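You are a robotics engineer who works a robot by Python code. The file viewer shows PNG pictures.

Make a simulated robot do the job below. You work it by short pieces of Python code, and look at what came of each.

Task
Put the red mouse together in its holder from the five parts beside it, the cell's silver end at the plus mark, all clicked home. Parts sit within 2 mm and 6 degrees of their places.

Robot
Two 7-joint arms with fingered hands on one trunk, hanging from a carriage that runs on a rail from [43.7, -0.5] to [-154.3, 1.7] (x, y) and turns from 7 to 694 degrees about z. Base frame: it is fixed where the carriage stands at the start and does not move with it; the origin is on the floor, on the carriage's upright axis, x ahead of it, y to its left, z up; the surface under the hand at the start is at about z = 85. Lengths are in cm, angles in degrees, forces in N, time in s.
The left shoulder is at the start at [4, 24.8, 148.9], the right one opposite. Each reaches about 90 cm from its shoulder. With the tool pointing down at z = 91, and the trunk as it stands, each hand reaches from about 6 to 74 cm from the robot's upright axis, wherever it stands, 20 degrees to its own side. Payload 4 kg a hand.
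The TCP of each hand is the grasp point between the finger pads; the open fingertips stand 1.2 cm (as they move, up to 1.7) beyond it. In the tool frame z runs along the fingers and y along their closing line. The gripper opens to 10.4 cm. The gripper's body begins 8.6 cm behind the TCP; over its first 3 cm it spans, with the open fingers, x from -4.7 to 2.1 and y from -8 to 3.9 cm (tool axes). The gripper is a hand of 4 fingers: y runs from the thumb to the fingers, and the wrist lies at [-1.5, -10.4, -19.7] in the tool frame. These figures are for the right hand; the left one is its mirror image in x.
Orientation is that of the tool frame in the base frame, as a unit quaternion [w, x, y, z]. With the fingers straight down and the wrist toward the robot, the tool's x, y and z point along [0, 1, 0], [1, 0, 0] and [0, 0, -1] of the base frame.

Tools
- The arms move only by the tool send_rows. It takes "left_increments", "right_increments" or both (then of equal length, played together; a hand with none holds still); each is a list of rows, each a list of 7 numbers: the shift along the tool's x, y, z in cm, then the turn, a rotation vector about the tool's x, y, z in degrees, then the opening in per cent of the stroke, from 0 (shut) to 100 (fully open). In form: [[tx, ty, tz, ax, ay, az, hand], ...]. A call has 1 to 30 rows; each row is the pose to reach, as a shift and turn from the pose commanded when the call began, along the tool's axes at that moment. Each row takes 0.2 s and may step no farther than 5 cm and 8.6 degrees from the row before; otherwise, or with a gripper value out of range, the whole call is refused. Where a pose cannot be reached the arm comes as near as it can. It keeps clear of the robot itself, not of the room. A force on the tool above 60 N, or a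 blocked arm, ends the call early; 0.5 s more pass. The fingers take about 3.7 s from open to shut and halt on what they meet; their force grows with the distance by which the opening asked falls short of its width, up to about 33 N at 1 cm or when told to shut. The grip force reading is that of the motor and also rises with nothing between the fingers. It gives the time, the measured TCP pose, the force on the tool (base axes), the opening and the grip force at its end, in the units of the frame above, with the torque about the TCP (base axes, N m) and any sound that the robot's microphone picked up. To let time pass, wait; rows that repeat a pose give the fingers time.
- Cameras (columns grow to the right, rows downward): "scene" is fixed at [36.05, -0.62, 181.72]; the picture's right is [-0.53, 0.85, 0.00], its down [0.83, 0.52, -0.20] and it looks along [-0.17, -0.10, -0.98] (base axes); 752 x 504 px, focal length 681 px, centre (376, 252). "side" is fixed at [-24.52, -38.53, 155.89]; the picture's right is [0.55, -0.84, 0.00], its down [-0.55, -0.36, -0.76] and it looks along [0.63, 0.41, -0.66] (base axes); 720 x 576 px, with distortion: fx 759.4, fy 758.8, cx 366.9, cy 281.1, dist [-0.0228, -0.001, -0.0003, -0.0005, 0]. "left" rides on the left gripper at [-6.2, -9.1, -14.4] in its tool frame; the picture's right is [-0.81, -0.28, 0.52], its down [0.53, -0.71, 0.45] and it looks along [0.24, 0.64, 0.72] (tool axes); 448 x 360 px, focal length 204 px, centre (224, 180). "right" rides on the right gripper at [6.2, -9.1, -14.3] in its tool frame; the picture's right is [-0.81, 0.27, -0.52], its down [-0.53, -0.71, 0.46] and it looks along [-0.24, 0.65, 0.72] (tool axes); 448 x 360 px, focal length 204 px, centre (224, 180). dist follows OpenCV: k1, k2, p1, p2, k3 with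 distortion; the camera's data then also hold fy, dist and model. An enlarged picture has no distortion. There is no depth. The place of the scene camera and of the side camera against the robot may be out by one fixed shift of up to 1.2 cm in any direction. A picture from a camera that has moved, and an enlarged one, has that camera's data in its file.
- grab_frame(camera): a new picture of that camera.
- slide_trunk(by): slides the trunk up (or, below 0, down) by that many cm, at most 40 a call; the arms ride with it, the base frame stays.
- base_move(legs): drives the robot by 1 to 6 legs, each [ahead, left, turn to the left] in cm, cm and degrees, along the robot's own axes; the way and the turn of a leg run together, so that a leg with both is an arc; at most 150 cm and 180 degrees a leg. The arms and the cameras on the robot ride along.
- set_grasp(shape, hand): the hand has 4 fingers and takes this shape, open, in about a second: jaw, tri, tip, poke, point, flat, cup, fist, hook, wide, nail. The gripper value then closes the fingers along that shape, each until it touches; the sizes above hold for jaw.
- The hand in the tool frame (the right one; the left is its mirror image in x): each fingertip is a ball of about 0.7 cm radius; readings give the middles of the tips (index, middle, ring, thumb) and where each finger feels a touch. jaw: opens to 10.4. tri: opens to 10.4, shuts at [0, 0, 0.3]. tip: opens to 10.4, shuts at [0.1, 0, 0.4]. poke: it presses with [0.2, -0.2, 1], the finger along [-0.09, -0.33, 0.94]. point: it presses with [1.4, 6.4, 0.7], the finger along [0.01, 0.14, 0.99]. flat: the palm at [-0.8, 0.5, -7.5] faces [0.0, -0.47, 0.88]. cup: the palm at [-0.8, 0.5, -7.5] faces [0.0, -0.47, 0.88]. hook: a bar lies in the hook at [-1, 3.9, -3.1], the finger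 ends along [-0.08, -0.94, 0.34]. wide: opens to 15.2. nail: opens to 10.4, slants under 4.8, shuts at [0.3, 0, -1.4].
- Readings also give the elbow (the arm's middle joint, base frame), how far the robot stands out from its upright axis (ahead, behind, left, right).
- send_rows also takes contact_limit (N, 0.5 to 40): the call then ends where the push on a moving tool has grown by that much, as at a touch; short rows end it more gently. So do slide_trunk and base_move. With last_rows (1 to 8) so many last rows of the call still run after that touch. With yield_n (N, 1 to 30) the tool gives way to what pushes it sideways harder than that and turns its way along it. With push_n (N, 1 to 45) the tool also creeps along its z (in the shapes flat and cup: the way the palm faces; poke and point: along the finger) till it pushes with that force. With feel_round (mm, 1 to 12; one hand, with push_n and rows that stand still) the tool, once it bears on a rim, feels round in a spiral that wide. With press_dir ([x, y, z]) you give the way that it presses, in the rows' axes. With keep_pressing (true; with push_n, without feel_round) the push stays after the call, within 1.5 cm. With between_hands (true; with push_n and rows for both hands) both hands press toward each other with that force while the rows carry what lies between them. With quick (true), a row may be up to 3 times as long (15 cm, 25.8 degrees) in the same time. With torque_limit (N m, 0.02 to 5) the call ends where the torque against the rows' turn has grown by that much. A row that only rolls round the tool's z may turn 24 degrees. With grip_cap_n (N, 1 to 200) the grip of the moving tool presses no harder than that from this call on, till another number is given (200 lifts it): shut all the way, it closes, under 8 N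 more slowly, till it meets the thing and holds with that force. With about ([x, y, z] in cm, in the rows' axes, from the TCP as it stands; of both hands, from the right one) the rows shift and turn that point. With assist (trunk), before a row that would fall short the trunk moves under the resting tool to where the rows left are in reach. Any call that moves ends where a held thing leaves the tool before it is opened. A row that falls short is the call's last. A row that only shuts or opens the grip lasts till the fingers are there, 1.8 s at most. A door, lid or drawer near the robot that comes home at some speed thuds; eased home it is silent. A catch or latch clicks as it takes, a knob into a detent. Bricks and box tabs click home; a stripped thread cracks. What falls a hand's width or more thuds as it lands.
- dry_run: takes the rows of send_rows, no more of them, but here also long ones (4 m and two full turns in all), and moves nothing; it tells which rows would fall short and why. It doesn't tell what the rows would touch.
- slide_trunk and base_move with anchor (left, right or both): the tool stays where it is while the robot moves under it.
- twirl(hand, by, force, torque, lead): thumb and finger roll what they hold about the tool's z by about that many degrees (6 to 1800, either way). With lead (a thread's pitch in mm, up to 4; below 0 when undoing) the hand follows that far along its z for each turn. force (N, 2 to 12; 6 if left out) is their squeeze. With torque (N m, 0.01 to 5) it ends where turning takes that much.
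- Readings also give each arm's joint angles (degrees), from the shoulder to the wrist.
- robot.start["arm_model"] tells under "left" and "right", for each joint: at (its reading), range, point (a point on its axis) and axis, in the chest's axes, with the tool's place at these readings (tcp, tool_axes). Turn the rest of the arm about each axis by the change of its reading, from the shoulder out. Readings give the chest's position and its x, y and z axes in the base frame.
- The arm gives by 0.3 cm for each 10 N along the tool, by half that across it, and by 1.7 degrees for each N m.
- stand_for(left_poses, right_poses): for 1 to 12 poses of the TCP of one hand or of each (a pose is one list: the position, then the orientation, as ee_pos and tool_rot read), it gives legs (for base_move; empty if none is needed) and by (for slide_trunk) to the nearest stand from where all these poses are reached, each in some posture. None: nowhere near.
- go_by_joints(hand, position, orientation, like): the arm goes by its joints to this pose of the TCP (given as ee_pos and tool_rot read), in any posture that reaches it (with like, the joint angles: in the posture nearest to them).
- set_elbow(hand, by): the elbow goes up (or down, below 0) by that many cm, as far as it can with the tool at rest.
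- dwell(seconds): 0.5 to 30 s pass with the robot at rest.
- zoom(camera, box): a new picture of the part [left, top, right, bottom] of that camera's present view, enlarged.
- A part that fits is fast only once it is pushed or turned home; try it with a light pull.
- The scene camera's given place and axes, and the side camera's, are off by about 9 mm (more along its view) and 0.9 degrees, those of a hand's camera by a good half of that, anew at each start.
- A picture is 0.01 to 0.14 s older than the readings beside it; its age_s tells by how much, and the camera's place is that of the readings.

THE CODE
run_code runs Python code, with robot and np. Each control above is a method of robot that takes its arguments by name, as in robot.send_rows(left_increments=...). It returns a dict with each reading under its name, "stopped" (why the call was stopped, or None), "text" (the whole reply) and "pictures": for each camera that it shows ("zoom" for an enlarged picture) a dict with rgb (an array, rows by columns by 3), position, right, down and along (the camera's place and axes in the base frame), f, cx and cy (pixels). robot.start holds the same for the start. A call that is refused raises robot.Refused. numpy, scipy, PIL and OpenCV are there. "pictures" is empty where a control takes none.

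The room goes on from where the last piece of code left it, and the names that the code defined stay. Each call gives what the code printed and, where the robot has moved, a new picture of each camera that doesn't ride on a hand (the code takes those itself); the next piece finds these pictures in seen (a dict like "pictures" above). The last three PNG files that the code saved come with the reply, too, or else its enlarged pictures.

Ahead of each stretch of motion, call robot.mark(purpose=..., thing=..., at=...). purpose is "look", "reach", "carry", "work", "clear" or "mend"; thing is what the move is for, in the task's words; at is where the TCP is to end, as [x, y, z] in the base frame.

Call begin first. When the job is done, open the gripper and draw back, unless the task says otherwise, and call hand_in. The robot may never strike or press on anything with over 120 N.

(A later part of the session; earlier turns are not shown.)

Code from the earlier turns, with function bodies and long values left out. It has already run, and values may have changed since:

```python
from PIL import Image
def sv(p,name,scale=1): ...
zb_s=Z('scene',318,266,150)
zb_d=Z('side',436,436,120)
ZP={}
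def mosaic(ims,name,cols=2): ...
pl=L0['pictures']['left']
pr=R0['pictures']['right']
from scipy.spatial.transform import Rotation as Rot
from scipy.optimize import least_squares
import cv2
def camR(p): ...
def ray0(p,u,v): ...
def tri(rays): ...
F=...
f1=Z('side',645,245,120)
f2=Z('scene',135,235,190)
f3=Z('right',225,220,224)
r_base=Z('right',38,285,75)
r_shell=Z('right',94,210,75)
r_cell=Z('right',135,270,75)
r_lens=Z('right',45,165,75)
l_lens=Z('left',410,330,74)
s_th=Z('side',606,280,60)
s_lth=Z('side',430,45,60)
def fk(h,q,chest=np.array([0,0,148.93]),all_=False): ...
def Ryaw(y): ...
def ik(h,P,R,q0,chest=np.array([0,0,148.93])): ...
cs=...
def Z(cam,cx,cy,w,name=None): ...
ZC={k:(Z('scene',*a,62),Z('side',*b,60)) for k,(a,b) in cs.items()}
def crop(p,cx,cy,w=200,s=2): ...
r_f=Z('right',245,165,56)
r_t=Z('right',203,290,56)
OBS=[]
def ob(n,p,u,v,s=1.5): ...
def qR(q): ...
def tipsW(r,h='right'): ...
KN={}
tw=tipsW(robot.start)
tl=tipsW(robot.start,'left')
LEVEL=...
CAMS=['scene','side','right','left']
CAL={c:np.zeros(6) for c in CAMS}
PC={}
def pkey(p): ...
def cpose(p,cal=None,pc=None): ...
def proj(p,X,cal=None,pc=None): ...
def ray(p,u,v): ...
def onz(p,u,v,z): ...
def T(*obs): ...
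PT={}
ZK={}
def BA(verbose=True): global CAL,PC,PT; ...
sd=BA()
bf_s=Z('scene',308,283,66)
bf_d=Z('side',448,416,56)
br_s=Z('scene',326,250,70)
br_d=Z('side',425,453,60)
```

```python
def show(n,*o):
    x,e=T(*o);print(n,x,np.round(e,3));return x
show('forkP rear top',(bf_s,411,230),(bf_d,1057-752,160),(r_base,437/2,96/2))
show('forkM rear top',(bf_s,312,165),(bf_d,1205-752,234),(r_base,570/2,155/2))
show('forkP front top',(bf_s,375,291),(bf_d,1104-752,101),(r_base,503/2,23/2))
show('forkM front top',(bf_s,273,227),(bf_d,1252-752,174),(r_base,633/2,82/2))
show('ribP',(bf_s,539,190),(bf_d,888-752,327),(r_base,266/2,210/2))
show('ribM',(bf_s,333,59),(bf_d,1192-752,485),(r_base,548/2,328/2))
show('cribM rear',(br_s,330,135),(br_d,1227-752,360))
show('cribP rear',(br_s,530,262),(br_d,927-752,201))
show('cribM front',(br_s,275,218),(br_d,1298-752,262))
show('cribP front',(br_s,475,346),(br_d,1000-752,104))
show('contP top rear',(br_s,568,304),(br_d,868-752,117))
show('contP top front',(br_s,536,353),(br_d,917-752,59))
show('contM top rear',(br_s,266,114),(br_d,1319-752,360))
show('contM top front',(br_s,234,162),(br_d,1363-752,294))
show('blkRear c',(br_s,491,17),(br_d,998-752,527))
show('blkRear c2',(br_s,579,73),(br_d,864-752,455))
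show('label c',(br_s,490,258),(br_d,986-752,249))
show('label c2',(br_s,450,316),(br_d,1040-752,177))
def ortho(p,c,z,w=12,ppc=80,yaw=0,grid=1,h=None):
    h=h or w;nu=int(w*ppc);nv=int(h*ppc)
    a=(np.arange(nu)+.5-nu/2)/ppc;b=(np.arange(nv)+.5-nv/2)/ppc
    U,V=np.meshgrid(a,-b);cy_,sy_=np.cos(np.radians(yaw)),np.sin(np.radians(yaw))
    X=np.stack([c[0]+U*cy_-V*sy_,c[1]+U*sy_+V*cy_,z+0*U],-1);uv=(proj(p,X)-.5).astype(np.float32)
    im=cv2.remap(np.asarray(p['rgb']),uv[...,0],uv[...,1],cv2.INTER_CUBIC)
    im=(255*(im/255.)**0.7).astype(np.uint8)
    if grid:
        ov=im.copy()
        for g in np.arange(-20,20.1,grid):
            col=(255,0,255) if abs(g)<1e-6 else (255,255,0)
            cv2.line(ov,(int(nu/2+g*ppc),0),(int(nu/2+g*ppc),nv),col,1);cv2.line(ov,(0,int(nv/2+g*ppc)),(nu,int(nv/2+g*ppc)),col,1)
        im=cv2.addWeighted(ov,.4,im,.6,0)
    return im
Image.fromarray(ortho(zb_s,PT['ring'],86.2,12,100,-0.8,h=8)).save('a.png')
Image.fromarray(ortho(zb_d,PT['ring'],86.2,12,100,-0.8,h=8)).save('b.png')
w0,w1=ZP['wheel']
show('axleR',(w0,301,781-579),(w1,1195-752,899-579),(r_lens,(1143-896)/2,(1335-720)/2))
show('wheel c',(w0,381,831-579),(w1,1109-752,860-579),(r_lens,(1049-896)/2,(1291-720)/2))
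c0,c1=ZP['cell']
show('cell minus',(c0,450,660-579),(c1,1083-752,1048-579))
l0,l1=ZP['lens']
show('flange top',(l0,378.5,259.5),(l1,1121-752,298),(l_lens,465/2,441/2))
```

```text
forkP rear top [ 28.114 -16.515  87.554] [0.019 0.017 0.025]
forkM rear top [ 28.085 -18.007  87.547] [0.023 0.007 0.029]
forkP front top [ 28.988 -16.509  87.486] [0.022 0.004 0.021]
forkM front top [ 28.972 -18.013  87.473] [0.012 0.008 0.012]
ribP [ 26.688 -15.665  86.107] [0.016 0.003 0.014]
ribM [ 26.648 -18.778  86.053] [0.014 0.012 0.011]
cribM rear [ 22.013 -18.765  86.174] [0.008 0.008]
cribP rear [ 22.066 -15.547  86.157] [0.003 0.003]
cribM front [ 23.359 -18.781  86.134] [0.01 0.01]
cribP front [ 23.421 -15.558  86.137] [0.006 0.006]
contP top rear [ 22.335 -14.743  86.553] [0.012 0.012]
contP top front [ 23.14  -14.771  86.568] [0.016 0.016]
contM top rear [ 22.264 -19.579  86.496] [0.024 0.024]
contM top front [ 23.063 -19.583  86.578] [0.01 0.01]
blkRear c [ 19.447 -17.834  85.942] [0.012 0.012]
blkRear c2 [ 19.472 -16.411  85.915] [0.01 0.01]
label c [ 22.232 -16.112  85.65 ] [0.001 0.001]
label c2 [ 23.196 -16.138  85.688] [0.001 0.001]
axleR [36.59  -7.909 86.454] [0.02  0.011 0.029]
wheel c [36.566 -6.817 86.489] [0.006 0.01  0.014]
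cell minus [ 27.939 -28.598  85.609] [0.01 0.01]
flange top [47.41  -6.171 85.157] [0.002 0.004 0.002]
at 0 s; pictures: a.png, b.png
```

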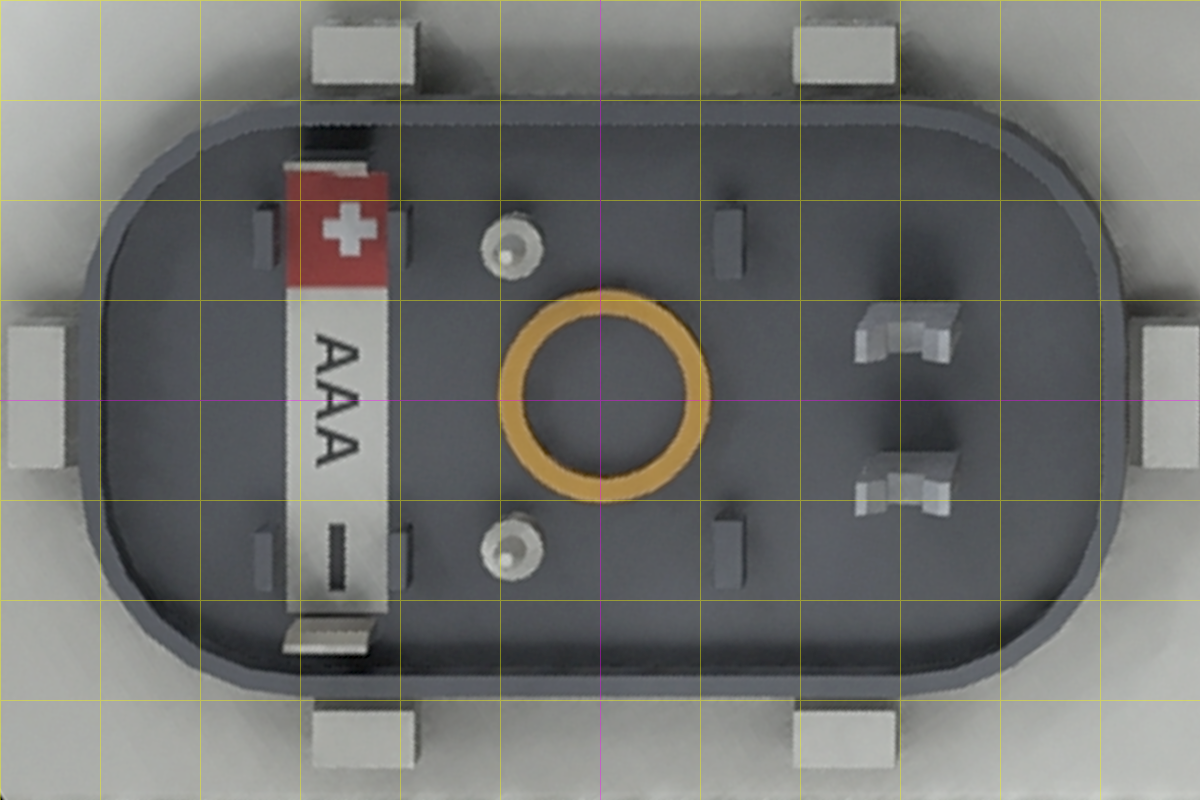

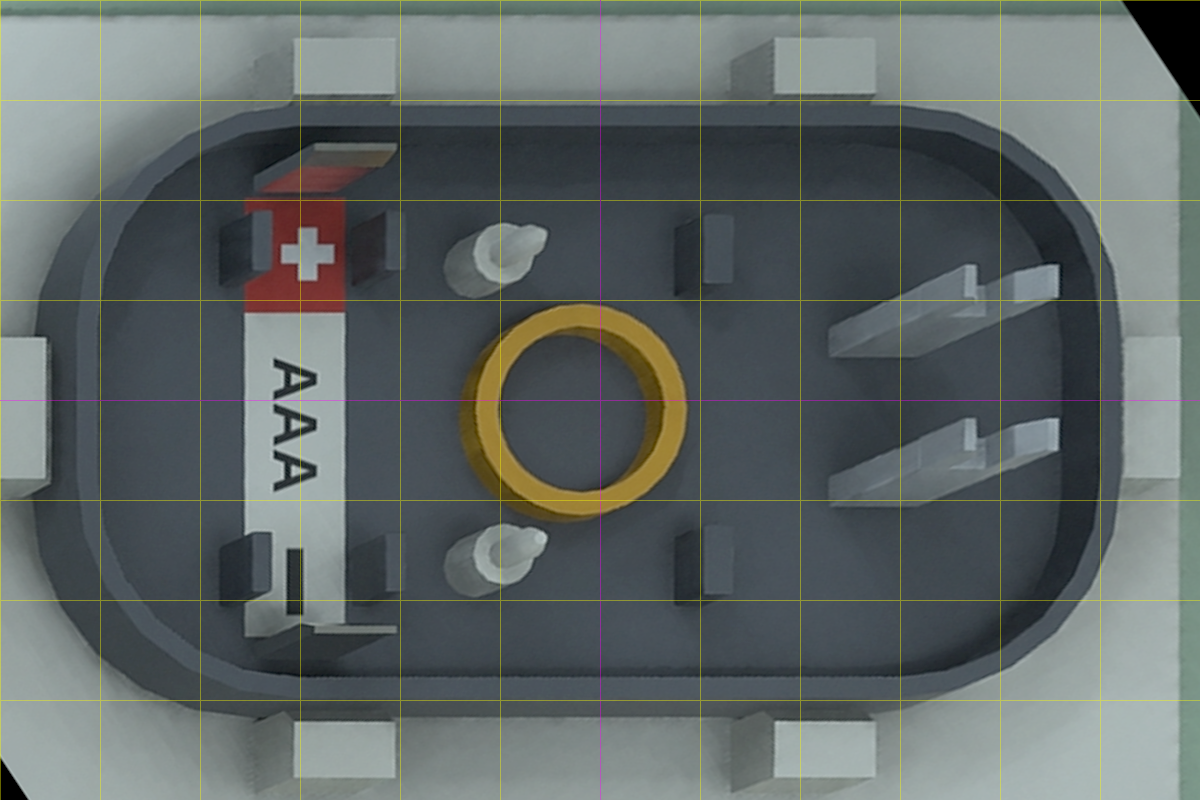

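```python
ring_s=Z('scene',318,265,40);ring_d=Z('side',437,433,40)
mosaic([ortho(l0,[47.41,-6.171],85.157,3,160,0,.5),ortho(l1,[47.41,-6.171],85.157,3,160,0,.5),ortho(ring_s,PT['ring'],85.95,3,160,0,.5),ortho(ring_d,PT['ring'],85.95,3,160,0,.5),ortho(w0,[36.566,-6.817],86.47,3,160,-0.8,.5),ortho(r_base,PT['ring'],85.95,3,160,0,.5)],'a.png',3)
def vortho(p,c,yaw,w=3,h=2,ppc=200,grid=.5):
    nu=int(w*ppc);nv=int(h*ppc)
    U,V=np.meshgrid((np.arange(nu)+.5-nu/2)/ppc,-(np.arange(nv)+.5-nv/2)/ppc)
    X=np.stack([c[0]+U*np.cos(np.radians(yaw)),c[1]+U*np.sin(np.radians(yaw)),c[2]+V],-1);uv=(proj(p,X)-.5).astype(np.float32)
    im=cv2.remap(np.asarray(p['rgb']),uv[...,0],uv[...,1],cv2.INTER_CUBIC);im=(255*(im/255.)**0.7).astype(np.uint8)
    ov=im.copy()
    for g in np.arange(-20,20.1,grid):
        col=(255,0,255) if abs(g)<1e-6 else (255,255,0)
        cv2.line(ov,(int(nu/2+g*ppc),0),(int(nu/2+g*ppc),nv),col,1);cv2.line(ov,(0,int(nv/2+g*ppc)),(nu,int(nv/2+g*ppc)),col,1)
    return cv2.addWeighted(ov,.4,im,.6,0)
d=PT['pcb_k2']-PT['pcb_k1'];print('pcb',np.degrees(np.arctan2(d[1],d[0])),np.linalg.norm(d));d=PT['pcb_k3']-PT['pcb_k1'];print(np.degrees(np.arctan2(d[1],d[0])),np.linalg.norm(d))
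d=PT['shL2']-PT['shL1'];print('shell',np.degrees(np.arctan2(d[1],d[0])))
mosaic([vortho(l1,[47.41,-6.171,85.157],-65.5,3,2.4,200,.25),ortho(ZP['pcb'][0],PT['pcb_c'],85.228,5,120,-38.1,.5),ortho(c0,[30.1,-28.1],85.6,6,100,10,.5,h=4),vortho(w1,[36.566,-6.817,86.47],-62,3,3,200,.5)],'b.png')
Image.fromarray(ortho(ZP['shell'][0],PT['shT'],86.919,13,90,153.1,1,h=8)).save('c.png')
```

```text
pcb 51.85015966768223 4.212697429751723
-38.07299335700621 3.215171322705653
shell 63.03154613907118
at 0 s; pictures: a.png, b.png, c.png
```

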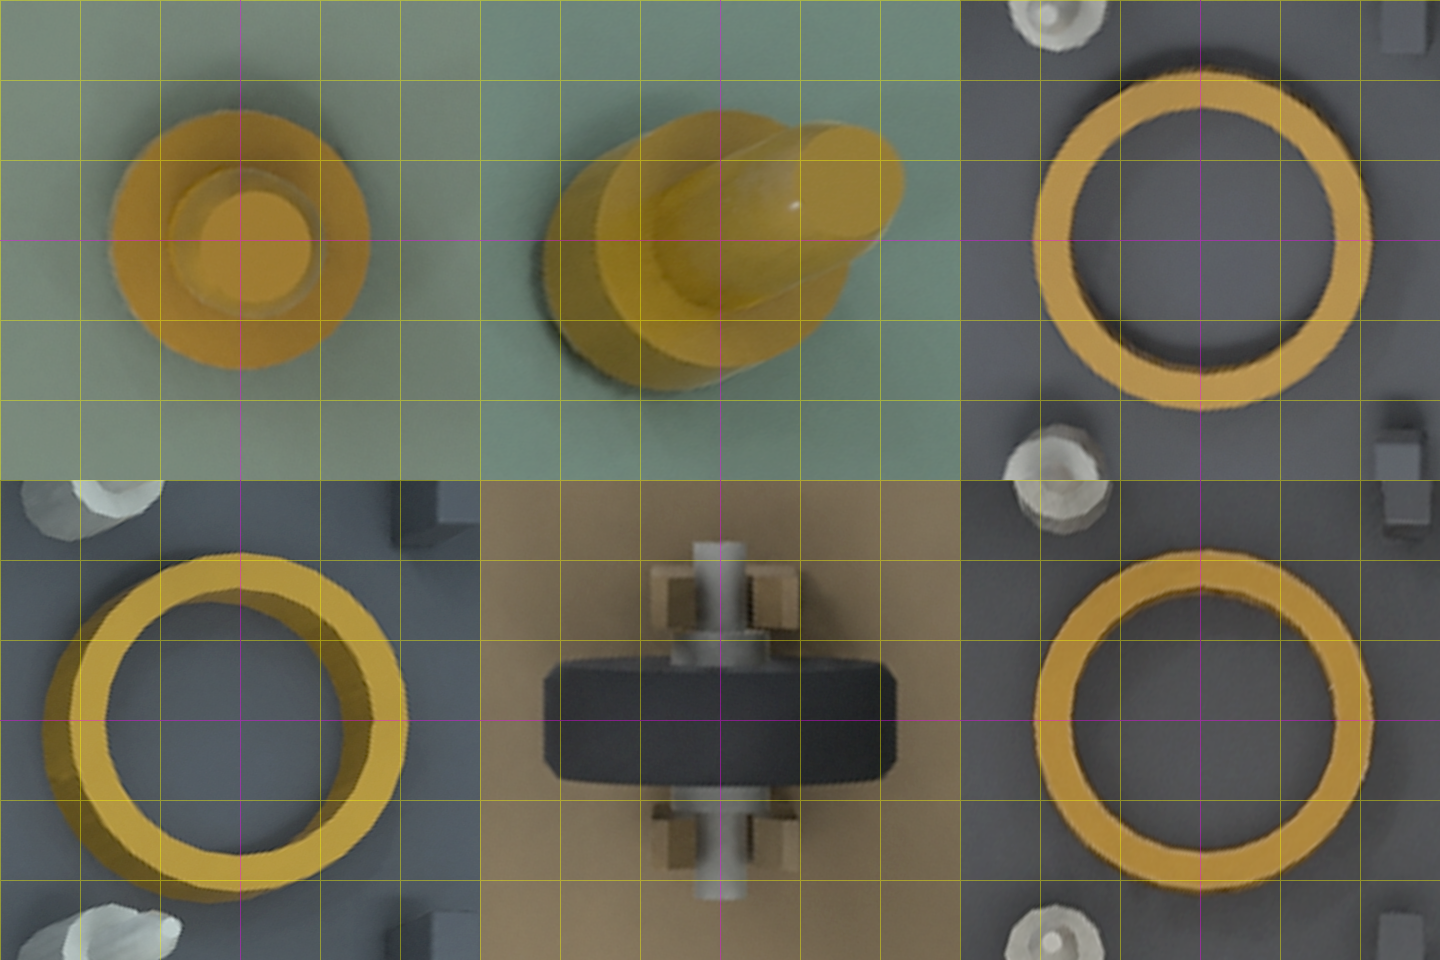

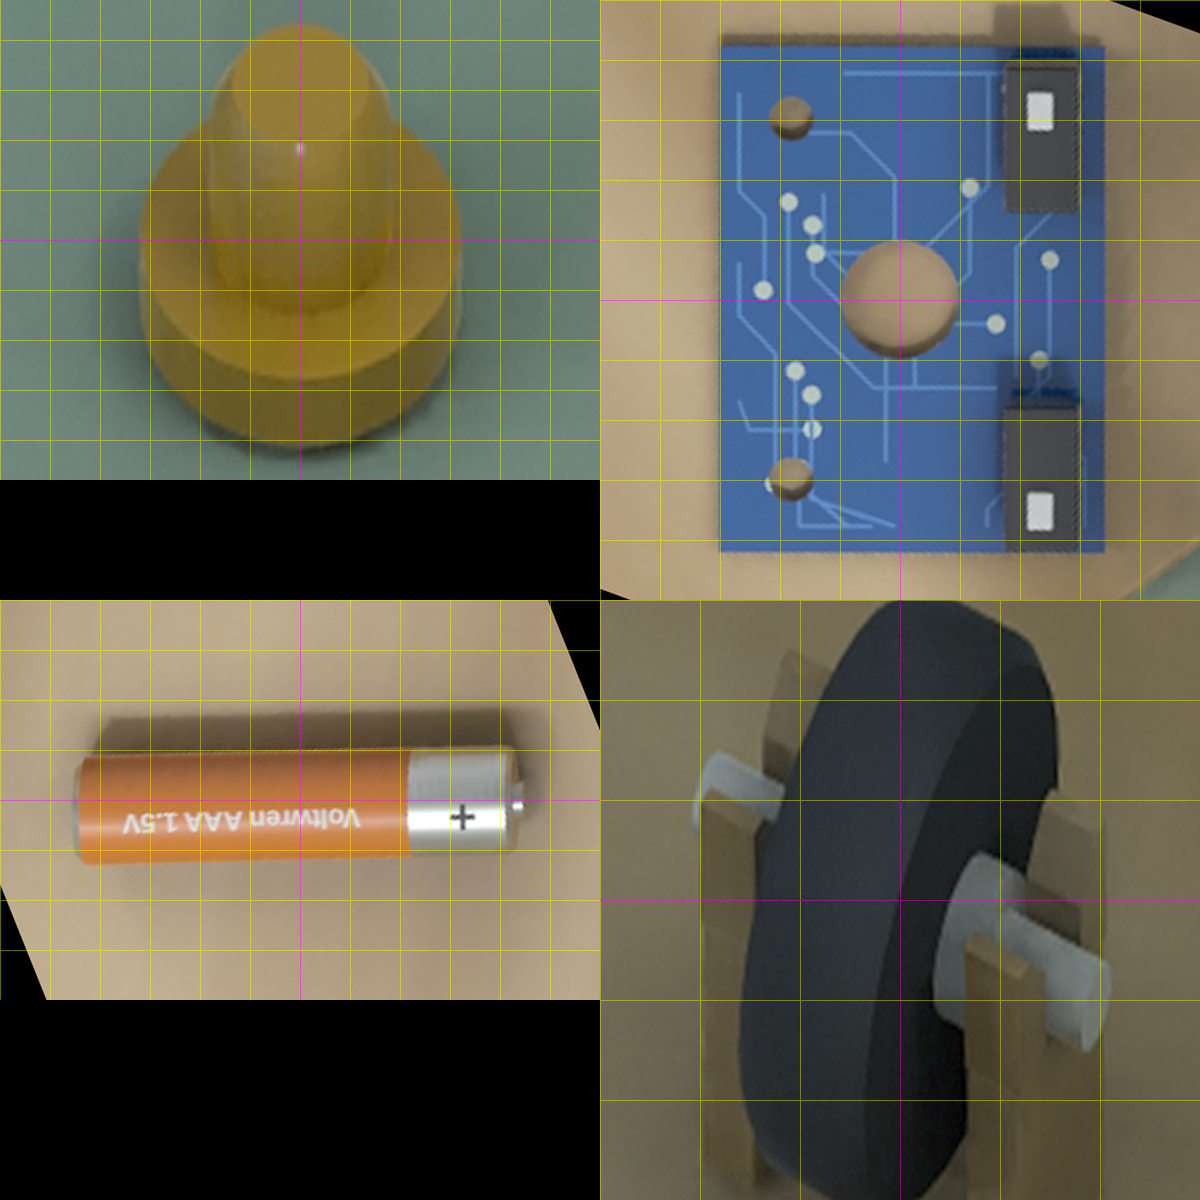

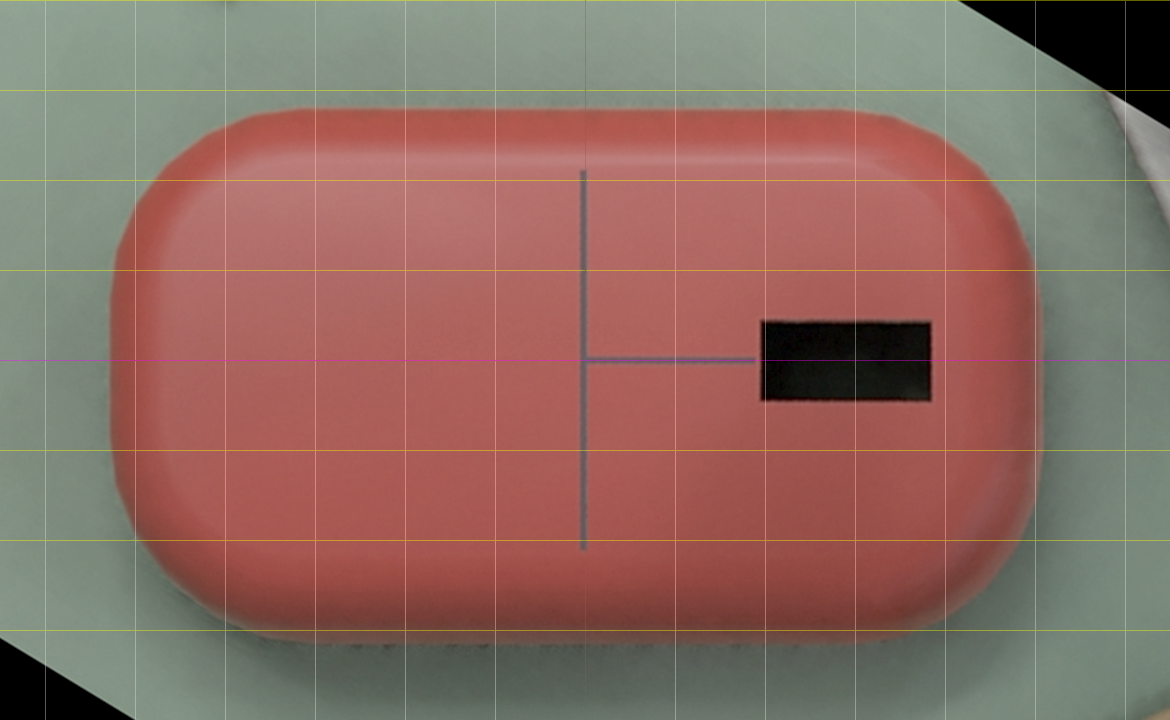

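```python
from scipy.spatial.transform import Slerp
LAST=robot.start;OPEN=100.
def rep(r):
    global LAST
    LAST=r
    R=qR(r['right_tool_rot']);yaw=np.degrees(np.arctan2(R[1,1],R[0,1]))
    print('t',r['time'],'stopped',r['stopped'],'| pos',r['right_ee_pos'],'yaw %.2f'%yaw,'z-axis',R[:,2],'| F',r['right_ft_force'],'w',r['right_width'],'gf',r['right_grip_force'])
    print('   tips',r['right_fingertips'],'q',r['right_joint angles'],'elbow',r['right_elbow'])
    ex={k:v for k,v in r.items() if k not in robot.start}
    if ex: print('   ',ex)
    return r
def cur(): return np.array(LAST['right_ee_pos'],float),qR(LAST['right_tool_rot'])
def path_rows(P,R=None,op=None,via=(),v=3.0,w=7.5,nmin=3,start=None,rspan=(0,1)):
    P0,R0=start or cur()
    if R is None: R=R0
    elif np.isscalar(R): R=Ryaw(R)
    ctrl=np.array([P0,*via,P],float);n=len(ctrl)-1
    from math import comb
    s=np.linspace(0,1,400);C=sum(comb(n,i)*(s**i*(1-s)**(n-i))[:,None]*ctrl[i] for i in range(n+1))
    Ls=np.r_[0,np.cumsum(np.linalg.norm(np.diff(C,axis=0),axis=1))];Ln=Ls[-1]+1e-9
    rv=Rot.from_matrix(R0.T@R).as_rotvec(degrees=True);op=OPEN if op is None else op
    def prof(t,a=.25):
        t=np.clip(t,0,1);vm=1/(1-a)
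        return np.where(t<a,vm*t*t/(2*a),np.where(t>1-a,1-vm*(1-t)**2/(2*a),vm*(t-a/2)))
    N=int(min(30,max(nmin,np.ceil(Ln/v/.75),np.ceil(np.linalg.norm(rv)/w/.85/(rspan[1]-rspan[0])),np.ceil(abs(op-OPEN)/5.2))))
    t=np.arange(1,N+1)/N;u=prof(t);ur=prof((t-rspan[0])/(rspan[1]-rspan[0]),.15);rows=[]
    for k in range(N):
        X=np.array([np.interp(u[k]*Ln,Ls,C[:,j]) for j in range(3)])
        rows.append([float(a) for a in (*(R0.T@(X-P0)),*(rv*ur[k]),OPEN+(op-OPEN)*t[k])])
    return rows
def send(rows,**kw):
    global OPEN
    r=robot.send_rows(right_increments=rows,**kw);OPEN=rows[-1][6]
    return rep(r)
def go(P,R=None,op=None,via=(),v=3.0,w=7.5,nmin=3,rspan=(0,1),**kw): return send(path_rows(P,R,op,via,v,w,nmin,None,rspan),**kw)
def rel(d,op=None,v=1.0,nmin=2,dR=None,**kw):
    P0,R0=cur();R=R0 if dR is None else Rot.from_rotvec(dR,degrees=True).as_matrix()@R0
    return go(P0+np.array(d,float),R,op,v=v,nmin=nmin,**kw)
def pc(w): return 100*w/10.4
robot.mark(purpose='reach',thing='lens (amber part of the mouse)',at=[47.4,-6.2,86.2])
r=rep(robot.set_grasp(shape='tip',hand='right'))
rows=path_rows([47.4,-6.27,89.5],-10,pc(2.0),via=[[46,-9,100]])
print(len(rows),robot.dry_run(right_increments=rows)['text'])
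r=send(rows);print(r['text']);print(r['pictures'].keys())
h=robot.grab_frame(camera='right')['pictures']['right'];h['cam']='right';sv(h,'a.png',2.5);print(h['position'])
```

```text
t 0.9 stopped None | pos [34.55, -30.17, 111.79] yaw 0.08 z-axis [ 0.001  0.001 -1.   ] | F [-0.1, -0.3, 0.5] w 10.31 gf 0.1
   tips [[0.13, 5.81, 0.29], [-0.87, -0.42, -4.08], [-2.51, -0.71, -4.95], [-0.01, -5.92, 0.24]] q [-42.9, 73.7, 6.2, 142.8, 19.0, -57.2, 62.5] elbow [0.45, -55.87, 140.5]
16 every row is in reach
right fingertips at the last pose, as now bent (base frame): [[53.2, -7.2, 89.2], [46.9, -7.1, 93.8], [46.4, -8.6, 94.6], [41.7, -5.2, 89.4]]
t 4.6 stopped None | pos [47.44, -6.13, 89.58] yaw -9.82 z-axis [-0.001  0.004 -1.   ] | F [0.2, 0.4, -0.2] w 2.24 gf 0.0
   tips [[0.08, 1.19, 0.31], [-0.85, -0.38, -4.81], [-2.48, -0.78, -5.6], [0.13, -1.66, 0.19]] q [10.0, 11.9, -47.3, 82.8, -17.7, -61.7, 65.0] elbow [11.73, -29.4, 117.77]
    {"right joints allow a turn about the tool's z of": [50.0, -160.0]}
time: 4.6
left_ee_pos: [60.2, 2.07, 116.38]
left_tool_rot: [0.0, 0.707, 0.707, 0.001]
left_ft_force: [-0.2, -0.5, 0.0]
left_wrist_torque: [-0.02, -0.01, -0.01]
left_width: 10.39
left_grip_force: 0.1
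left_shape: jaw
left_fingertips: [[-0.63, 5.78, 0.29], [1.12, 5.87, 0.43], [2.77, 6.04, 0.01], [-0.02, -5.93, 0.2]]
left_joint angles: [45.4, 13.7, -53.0, 90.3, 15.0, -84.5, 51.2]
left_elbow: [27.92, 30.22, 127.68]
right_ee_pos: [47.44, -6.13, 89.58]
right_tool_rot: [-0.002, 0.765, 0.644, 0.001]
right_ft_force: [0.2, 0.4, -0.2]
right_wrist_torque: [0.01, -0.02, 0.0]
right_width: 2.24
right_grip_force: 0.0
right_shape: tip
right_fingertips: [[0.08, 1.19, 0.31], [-0.85, -0.38, -4.81], [-2.48, -0.78, -5.6], [0.13, -1.66, 0.19]]
right_joint angles: [10.0, 11.9, -47.3, 82.8, -17.7, -61.7, 65.0]
right_elbow: [11.73, -29.4, 117.77]
right joints allow a turn about the tool's z of: [50.0, -160.0]
trunk travel left (down, up): [-61.1, 15.2]
robot x, y, heading: [0.11, 0.17, 0.2]
stands out: [67.8, 9.4, 37.8, 37.2]
chest position: [0.03, 0.0, 148.93]
chest axes: [[1.0, 0.0, 0.0], [0.0, 1.0, -0.0001], [0.0, 0.0001, 1.0]]
dict_keys([])
[ 39.56   1.35 103.89]
at 5 s; pictures: scene, side, a.png
```

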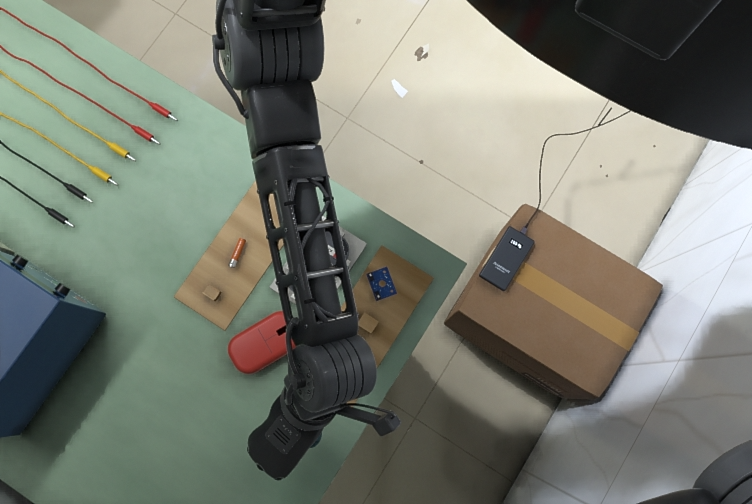

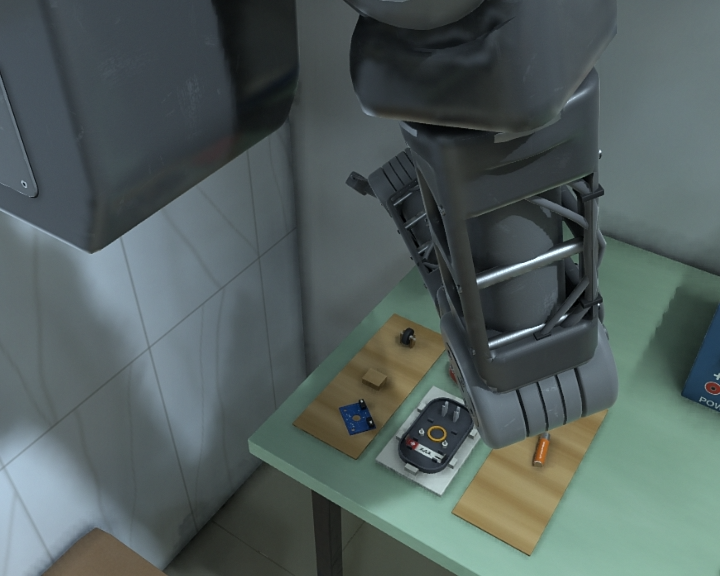

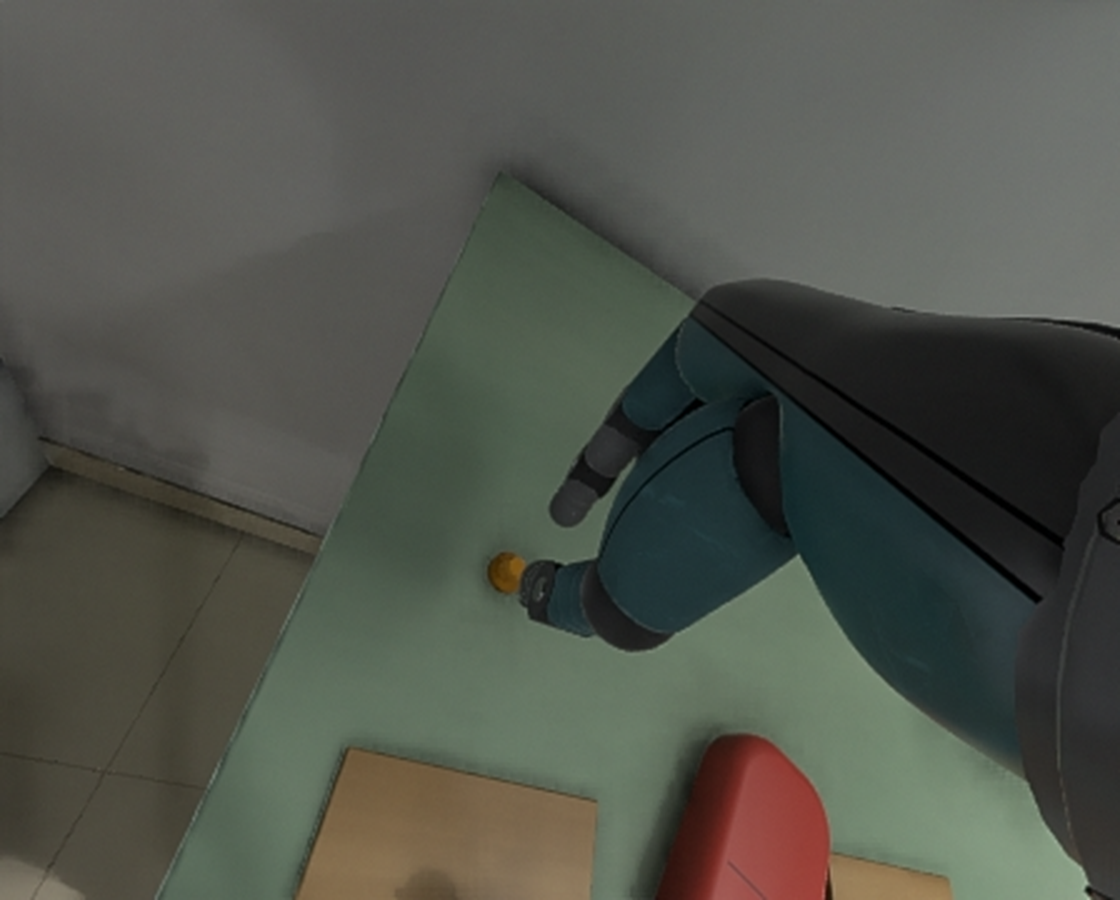

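```python
def up(p,s=2,g=0.8): 
    return Image.fromarray((255*(np.asarray(p['rgb'])/255.)**g).astype(np.uint8)).resize((int(p['rgb'].shape[1]*s),int(p['rgb'].shape[0]*s)),Image.LANCZOS)
def ZX(cam,X,w):
    b=robot.grab_frame(camera=cam)['pictures'][cam] if cam in('right','left') else dict(robot.start['pictures'][cam])
    b['cam']=cam;u,v=proj(b,X);return Z(cam,u,v,w)
g=robot.grab_frame(camera='right');print(g.keys(), g['pictures']['right']['position'])
print(robot.dry_run(right_increments=[[0,0,0,0,0,0,OPEN]]))
h1=Z('right',214,220,70);h2=Z('right',139,300,40);h3=Z('right',238,320,40);h4=Z('right',200,70,40);h5=Z('right',300,344,40);h6=Z('right',380,344,40)
up(h1,2.5).save('a.png');mosaic([p['rgb'] for p in (h2,h3,h4,h5,h6)],'b.png',3)
for p,n in ((h1,'lens_top'),(h2,'mLb'),(h3,'mLa'),(h5,'shL2'),(h6,'mRa')): print(n,proj(p,PT[n]))
```

```text
dict_keys(['stopped', 'text', 'taken', 'pictures']) [ 39.56   1.35 103.89]
{'stopped': None, 'text': 'every row is in reach\nright fingertips at the last pose, as now bent (base frame): [[48.7, -6.4, 89.2], [46.9, -7.1, 94.4], [46.4, -8.6, 95.2], [45.8, -5.9, 89.4]]', 'every row is in reach': '', 'right fingertips at the last pose, as now bent (base frame)': [[48.7, -6.4, 89.2], [46.9, -7.1, 94.4], [46.4, -8.6, 95.2], [45.8, -5.9, 89.4]], 'pictures': {}}
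lens_top [168.762 206.239]
mLb [216.742 142.431]
mLa [206.449 158.98 ]
shL2 [ 99.699 147.42 ]
mRa [190.037 233.468]
at 5 s; pictures: scene, side, a.png, b.png
```

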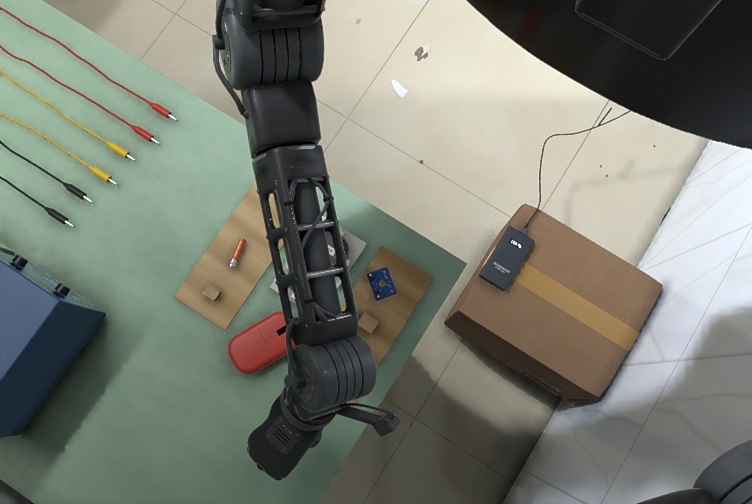

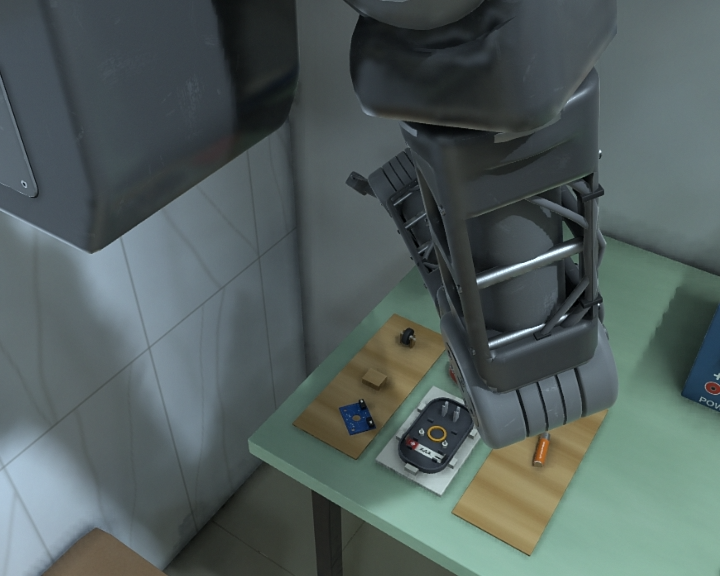

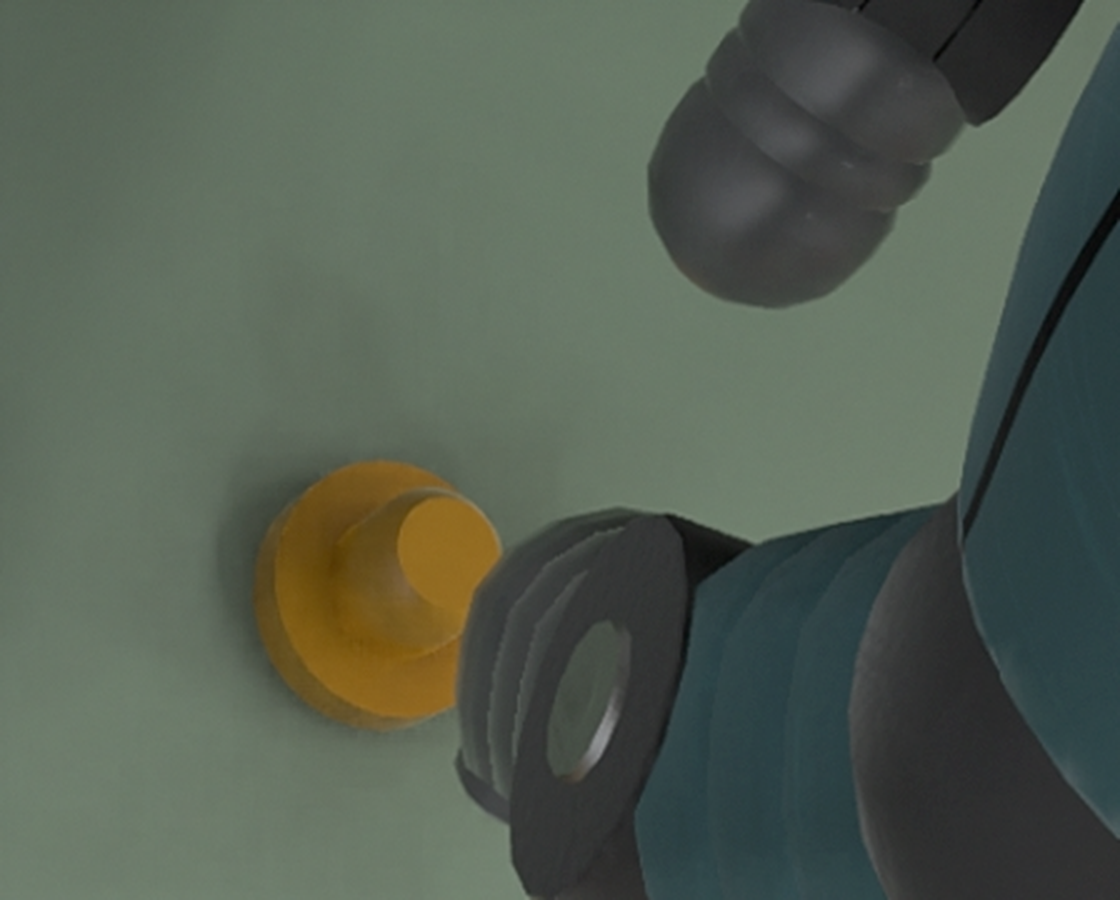

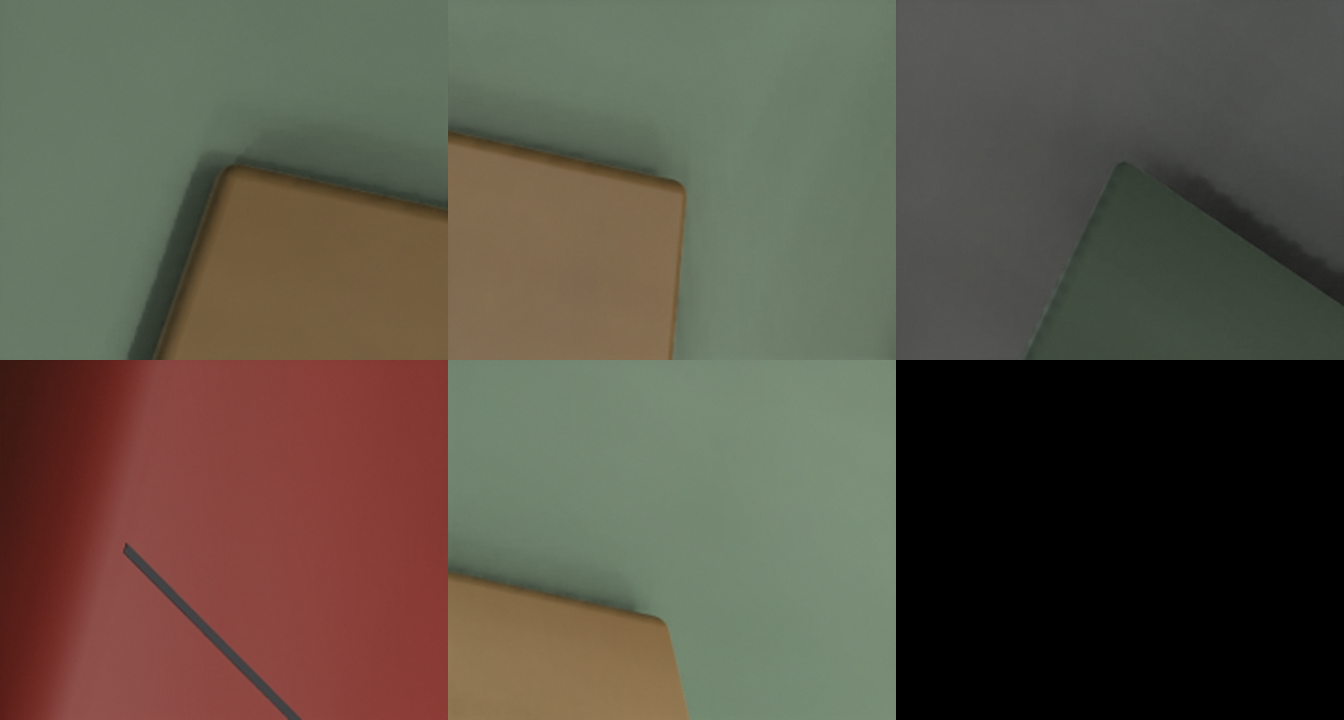

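```python
ob('lens_top',h1,449/2.5,552/2.5,1);ob('mLb',h2,235,179,3);ob('mLa',h3,675-448,193,3);ob('shL2',h5,124,188,3);ob('mRa',h6,660-448,626-360,3)
KN['i1']=(tipsW(LAST)[0],0.08);ob('i1',h1,770/2.5,187/2.5,2)
tc_d=Z('side',486,196,60);tc_l=Z('left',288,209,40)
mosaic([tc_d['rgb'],tc_l['rgb']],'a.png')
sd=BA()
for n in ['lens_top','ring','mLa','i1','pcb_c','shT']: print(n,PT[n],sd[n])
print(tipsW(LAST));o,R=cpose(h1);print('ball r',122/2.5/h1['f']*((PT['i1']-o)@R)[2]); print(proj(h1,tipsW(LAST))*2.5)
print(fk('right',LAST['right_joint angles'])[0])
P0,R0=cur();print(R0.T@(h1['position']-P0), qR(robot.start['right_tool_rot']).T@(pr['position']-robot.start['right_ee_pos']))
```

```text
cost 17.374108490775747 267
scene [-0.741 -0.395 -0.354  0.099  0.259 -0.232] [0.25  0.303 0.165 0.187 0.155 0.143]
side [ 0.623  0.488  0.269  0.016  0.554 -0.06 ] [0.204 0.129 0.176 0.078 0.123 0.109]
right [ 0.091  0.369  0.63  -0.602 -0.388 -0.15 ] [0.068 0.083 0.109 0.175 0.11  0.123]
left [-0.291 -0.025  0.636  0.151 -0.366  0.121] [0.323 0.283 0.427 0.366 0.399 0.356]
[ 51.06  -4.11 130.68] [ 0.003  0.004 -0.001  0.011 -0.011 -0.   ]
[ 25.61 -23.83 126.13] [-0.021 -0.034 -0.005 -0.019  0.045 -0.056]
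[ 39.56   1.35 103.89] [ 0.025  0.025  0.001  0.017 -0.022  0.056]
lens_top [47.319 -6.228 86.073] [0.086 0.058 0.098]
ring [ 25.412 -17.238  86.096] [0.084 0.072 0.101]
mLa [ 40.392 -11.336  85.143] [0.081 0.057 0.092]
i1 [48.566 -6.335 89.271] [0.067 0.07  0.072]
pcb_c [22.792 -8.059 85.38 ] [0.088 0.08  0.093]
shT [ 38.448 -17.505  87.063] [0.08  0.057 0.088]
[[48.626 -6.253 89.268]
 [46.926 -6.924 94.387]
 [46.254 -8.465 95.171]
 [45.826 -5.718 89.393]]
ball r 0.6730482049665716
[[ 757.333  170.853]
 [1480.525  133.   ]
 [1909.302  345.044]
 [ 602.677  612.664]]
[47.385 -6.253 89.567]
[  6.086  -9.065 -14.269] [  6.353  -8.931 -14.34 ]
at 5 s; pictures: a.png
```

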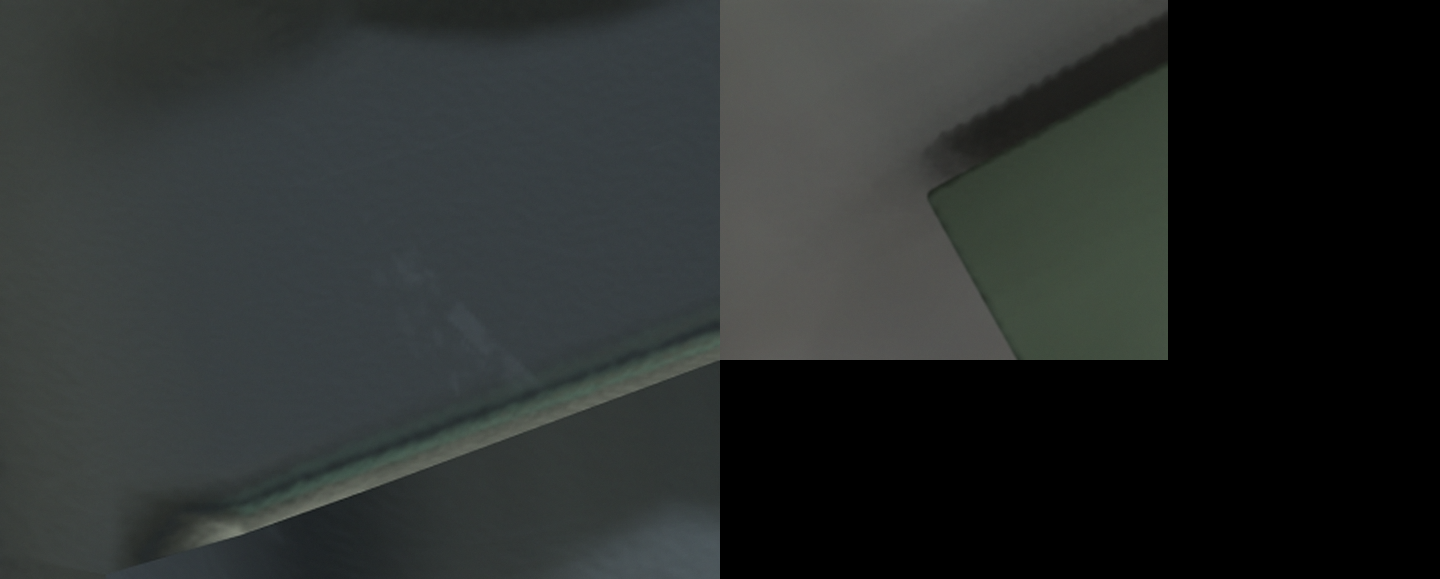

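```python
MT=np.array([6.2,-9.08,-14.32])
MR=Rot.from_matrix([qR(robot.start['right_tool_rot']).T@camR(pr),qR(LAST['right_tool_rot']).T@camR(h1)]).mean().as_matrix()
def toolest(r,p=None):
    Pf,Rf=fk('right',r['right_joint angles'],np.array(r['chest position']))
    Ps=[Pf,Pf,np.array(r['right_ee_pos'])];Rs=[Rf,qR(r['right_tool_rot'])]
    if p is not None:
        Rs.append(camR(p)@MR.T)
    R=Rot.from_matrix(Rs).mean().as_matrix()
    if p is not None: Ps.append(np.array(p['position'])-R@MT)
    return np.mean(Ps,0),R
def tag(p,r=None):
    r=r or LAST;p['tool']=toolest(r,p);p['tips']=np.array(r['right_fingertips']);return p
for p in (pr,f3,r_base,r_shell,r_cell,r_lens,r_f,r_t): tag(p,robot.start)
for p in (h1,h2,h3,h4,h5,h6): tag(p)
def tpose(p,pc=None):
    P,R=p['tool'];d=(PC if pc is None else pc).get(pkey(p))
    if d is not None: P=P+d[:3];R=Rot.from_rotvec(np.radians(d[3:])).as_matrix()@R
    return P,R
def cpose(p,cal=None,pc=None):
    c=(cal or CAL)[p['cam']]
    if 'tool' in p:
        P,Rt=tpose(p,pc);o=P+Rt@MT;R=Rt@MR
    else:
        if '_R' not in p: p['_R']=camR(p)
        R=p['_R'];o=np.array(p['position'])
    return o+R@c[:3],R@Rot.from_rotvec(np.radians(c[3:])).as_matrix()
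_Z=Z
def Z(cam,cx,cy,w,name=None):
    p=_Z(cam,cx,cy,w,name)
    return tag(p) if cam=='right' else p
def G(cam='right'):
    p=robot.grab_frame(camera=cam)['pictures'][cam];p['cam']=cam
    return tag(p) if cam=='right' else p
def ZX(cam,X,w):
    b=G(cam) if cam in('right','left') else dict(robot.start['pictures'][cam],cam=cam)
    u,v=proj(b,X);return Z(cam,u,v,w)
TOBS=[(r_f,1,497/2,522/2,4),(r_f,0,295/2,375/2,6),(h1,0,770/2.5,187/2.5,2)]
OBS=[o for o in OBS if not(o[1]['cam']=='right' and o[0] in KN)];KN.pop('i1')
Ps,Rs=pr['tool']
for i,n in enumerate(['i0','m0','r0','t0']): KN[n]=(Ps+Rs@pr['tips'][i],0.07)
def BA(verbose=True):
    global CAL,PT,PC
    names=sorted({o[0] for o in OBS});pk=sorted({pkey(o[1]) for o in OBS if o[1]['cam']=='right'})
    X0=[PT[n] if n in PT else KN[n][0] if n in KN else tri([ray(*o[1:4]) for o in OBS if o[0]==n])[0] for n in names]
    x0=np.r_[np.concatenate([CAL[c] for c in CAMS]),np.concatenate([PC.get(k,np.zeros(6)) for k in pk]),np.ravel(X0)]
    def un(x):
        return {c:x[6*i:6*i+6] for i,c in enumerate(CAMS)},{k:x[24+6*i:30+6*i] for i,k in enumerate(pk)},dict(zip(names,x[24+6*len(pk):].reshape(-1,3)))
    keys=[pkey(o[1]) for o in OBS]
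    def f(x):
        cal,pc_,pt=un(x);r=[];cache={}
        for (n,p,u,v,s),k in zip(OBS,keys):
            if k not in cache: cache[k]=cpose(p,cal,pc_)
            o,R=cache[k];Y=(pt[n]-o)@R
            r+= [(p['cx']+p['f']*Y[0]/Y[2]-u)/s,(p['cy']+p['f']*Y[1]/Y[2]-v)/s]
        for p,i,u,v,s in TOBS:
            P,R=tpose(p,pc_);r+=list((proj(p,P+R@p['tips'][i],cal,pc_)-[u,v])/s)
        for c in CAMS: r+=list(cal[c]/(np.array([.9,.9,1.2,.7,.7,.7]) if c in('scene','side') else np.array([.35,.35,.5,.4,.4,.4])))
        for k in pk: r+=list(pc_[k]/np.array([.04,.04,.04,.07,.07,.07]))
        for n in KN:
            if n in pt: r+=list((pt[n]-KN[n][0])/KN[n][1])
        for n in ZK: r.append((pt[n][2]-ZK[n][0])/ZK[n][1])
        for a,b,d,s in DIST: r.append((np.linalg.norm(pt[a]-pt[b])-d)/s)
        for g in LEVEL:
            z=np.array([pt[n][2] for n in g if n in pt]);r+=list((z-z.mean())/0.01)
        return np.array(r)
    s=least_squares(f,x0,loss='soft_l1',f_scale=2)
    CAL,PC,PT=un(s.x)
    C=np.linalg.inv(s.jac.T@s.jac);sd=un(np.sqrt(np.diag(C)))
    if verbose:
        print('cost',s.cost,len(s.fun))
        for c in CAMS[:3]: print(c,CAL[c],sd[0][c])
        for k in pk: print(np.array(k[1:]),PC[k])
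        for i,o in enumerate(OBS):
            if np.hypot(*s.fun[2*i:2*i+2])>2: print('  big',o[0],o[1]['cam'],s.fun[2*i:2*i+2]*o[4])
        print('tips res',s.fun[2*len(OBS):2*len(OBS)+2*len(TOBS)])
    return sd[2]
DIST=[('pcb_k1','pcb_k2',4.2,0.015),('postM','postP',3.0,0.015)]
sd=BA()
for n in ['lens_top','ring','mLa','pcb_c','shT']: print(n,PT[n],sd[n])
def cur(): return toolest(LAST)
P1,R1=tpose(h1);print(P1,R1)
lens=PT['lens_top'].copy();tab=lens[2]-1.1
tgt=np.r_[(lens-R1@[0.1,-0.19,0])[:2],tab+1.3];print(tgt,tgt-P1)
rel(tgt-P1,v=0.8,contact_limit=3)
h7=Z('right',226,220,70);up(h7,2.5).save('a.png');print(tpose(h7)[0],proj(h7,lens)*2.5)
```

```text
cost 14.455156009368883 258
scene [-0.762 -0.282 -0.521  0.175  0.283 -0.303] [0.247 0.294 0.149 0.182 0.154 0.131]
side [ 0.687  0.495  0.131  0.051  0.488 -0.101] [0.19  0.123 0.152 0.077 0.115 0.101]
right [ 0.042  0.38   0.539 -0.389 -0.333 -0.134] [0.042 0.062 0.102 0.167 0.1   0.11 ]
[ 25.61 -23.83 126.13] [-0.005 -0.007 -0.     0.009  0.011 -0.031]
[ 39.56   1.35 103.89] [ 0.001 -0.008 -0.007 -0.005  0.006  0.024]
tips res [-0.203 -1.66  -0.283 -0.093  0.088  0.593]
lens_top [47.325 -6.175 86.135] [0.073 0.046 0.086]
ring [ 25.408 -17.23   86.137] [0.074 0.058 0.089]
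mLa [ 40.398 -11.296  85.19 ] [0.069 0.045 0.078]
pcb_c [22.773 -8.041 85.424] [0.075 0.066 0.08 ]
shT [ 38.458 -17.476  87.108] [0.069 0.045 0.075]
[47.425 -6.229 89.553] [[ 0.17   0.985 -0.002]
 [ 0.985 -0.17   0.004]
 [ 0.004 -0.003 -1.   ]]
[47.495 -6.306 86.335] [ 0.07  -0.078 -3.217]
t 6.5 stopped None | pos [47.52, -6.28, 86.27] yaw -9.82 z-axis [-0.001  0.004 -1.   ] | F [-0.4, 0.5, -0.1] w 2.01 gf 0.1
   tips [[0.15, 1.57, 0.35], [-0.84, -0.33, -4.64], [-2.49, -0.7, -5.43], [0.0, -1.79, 0.31]] q [11.2, 10.5, -48.5, 75.4, -19.2, -56.7, 68.1] elbow [12.2, -28.52, 117.54]
    {"right joints allow a turn about the tool's z of": [40.0, -60.0]}
[47.56  -6.287 86.295] [520.676 397.312]
at 7 s; pictures: scene, side, a.png
```

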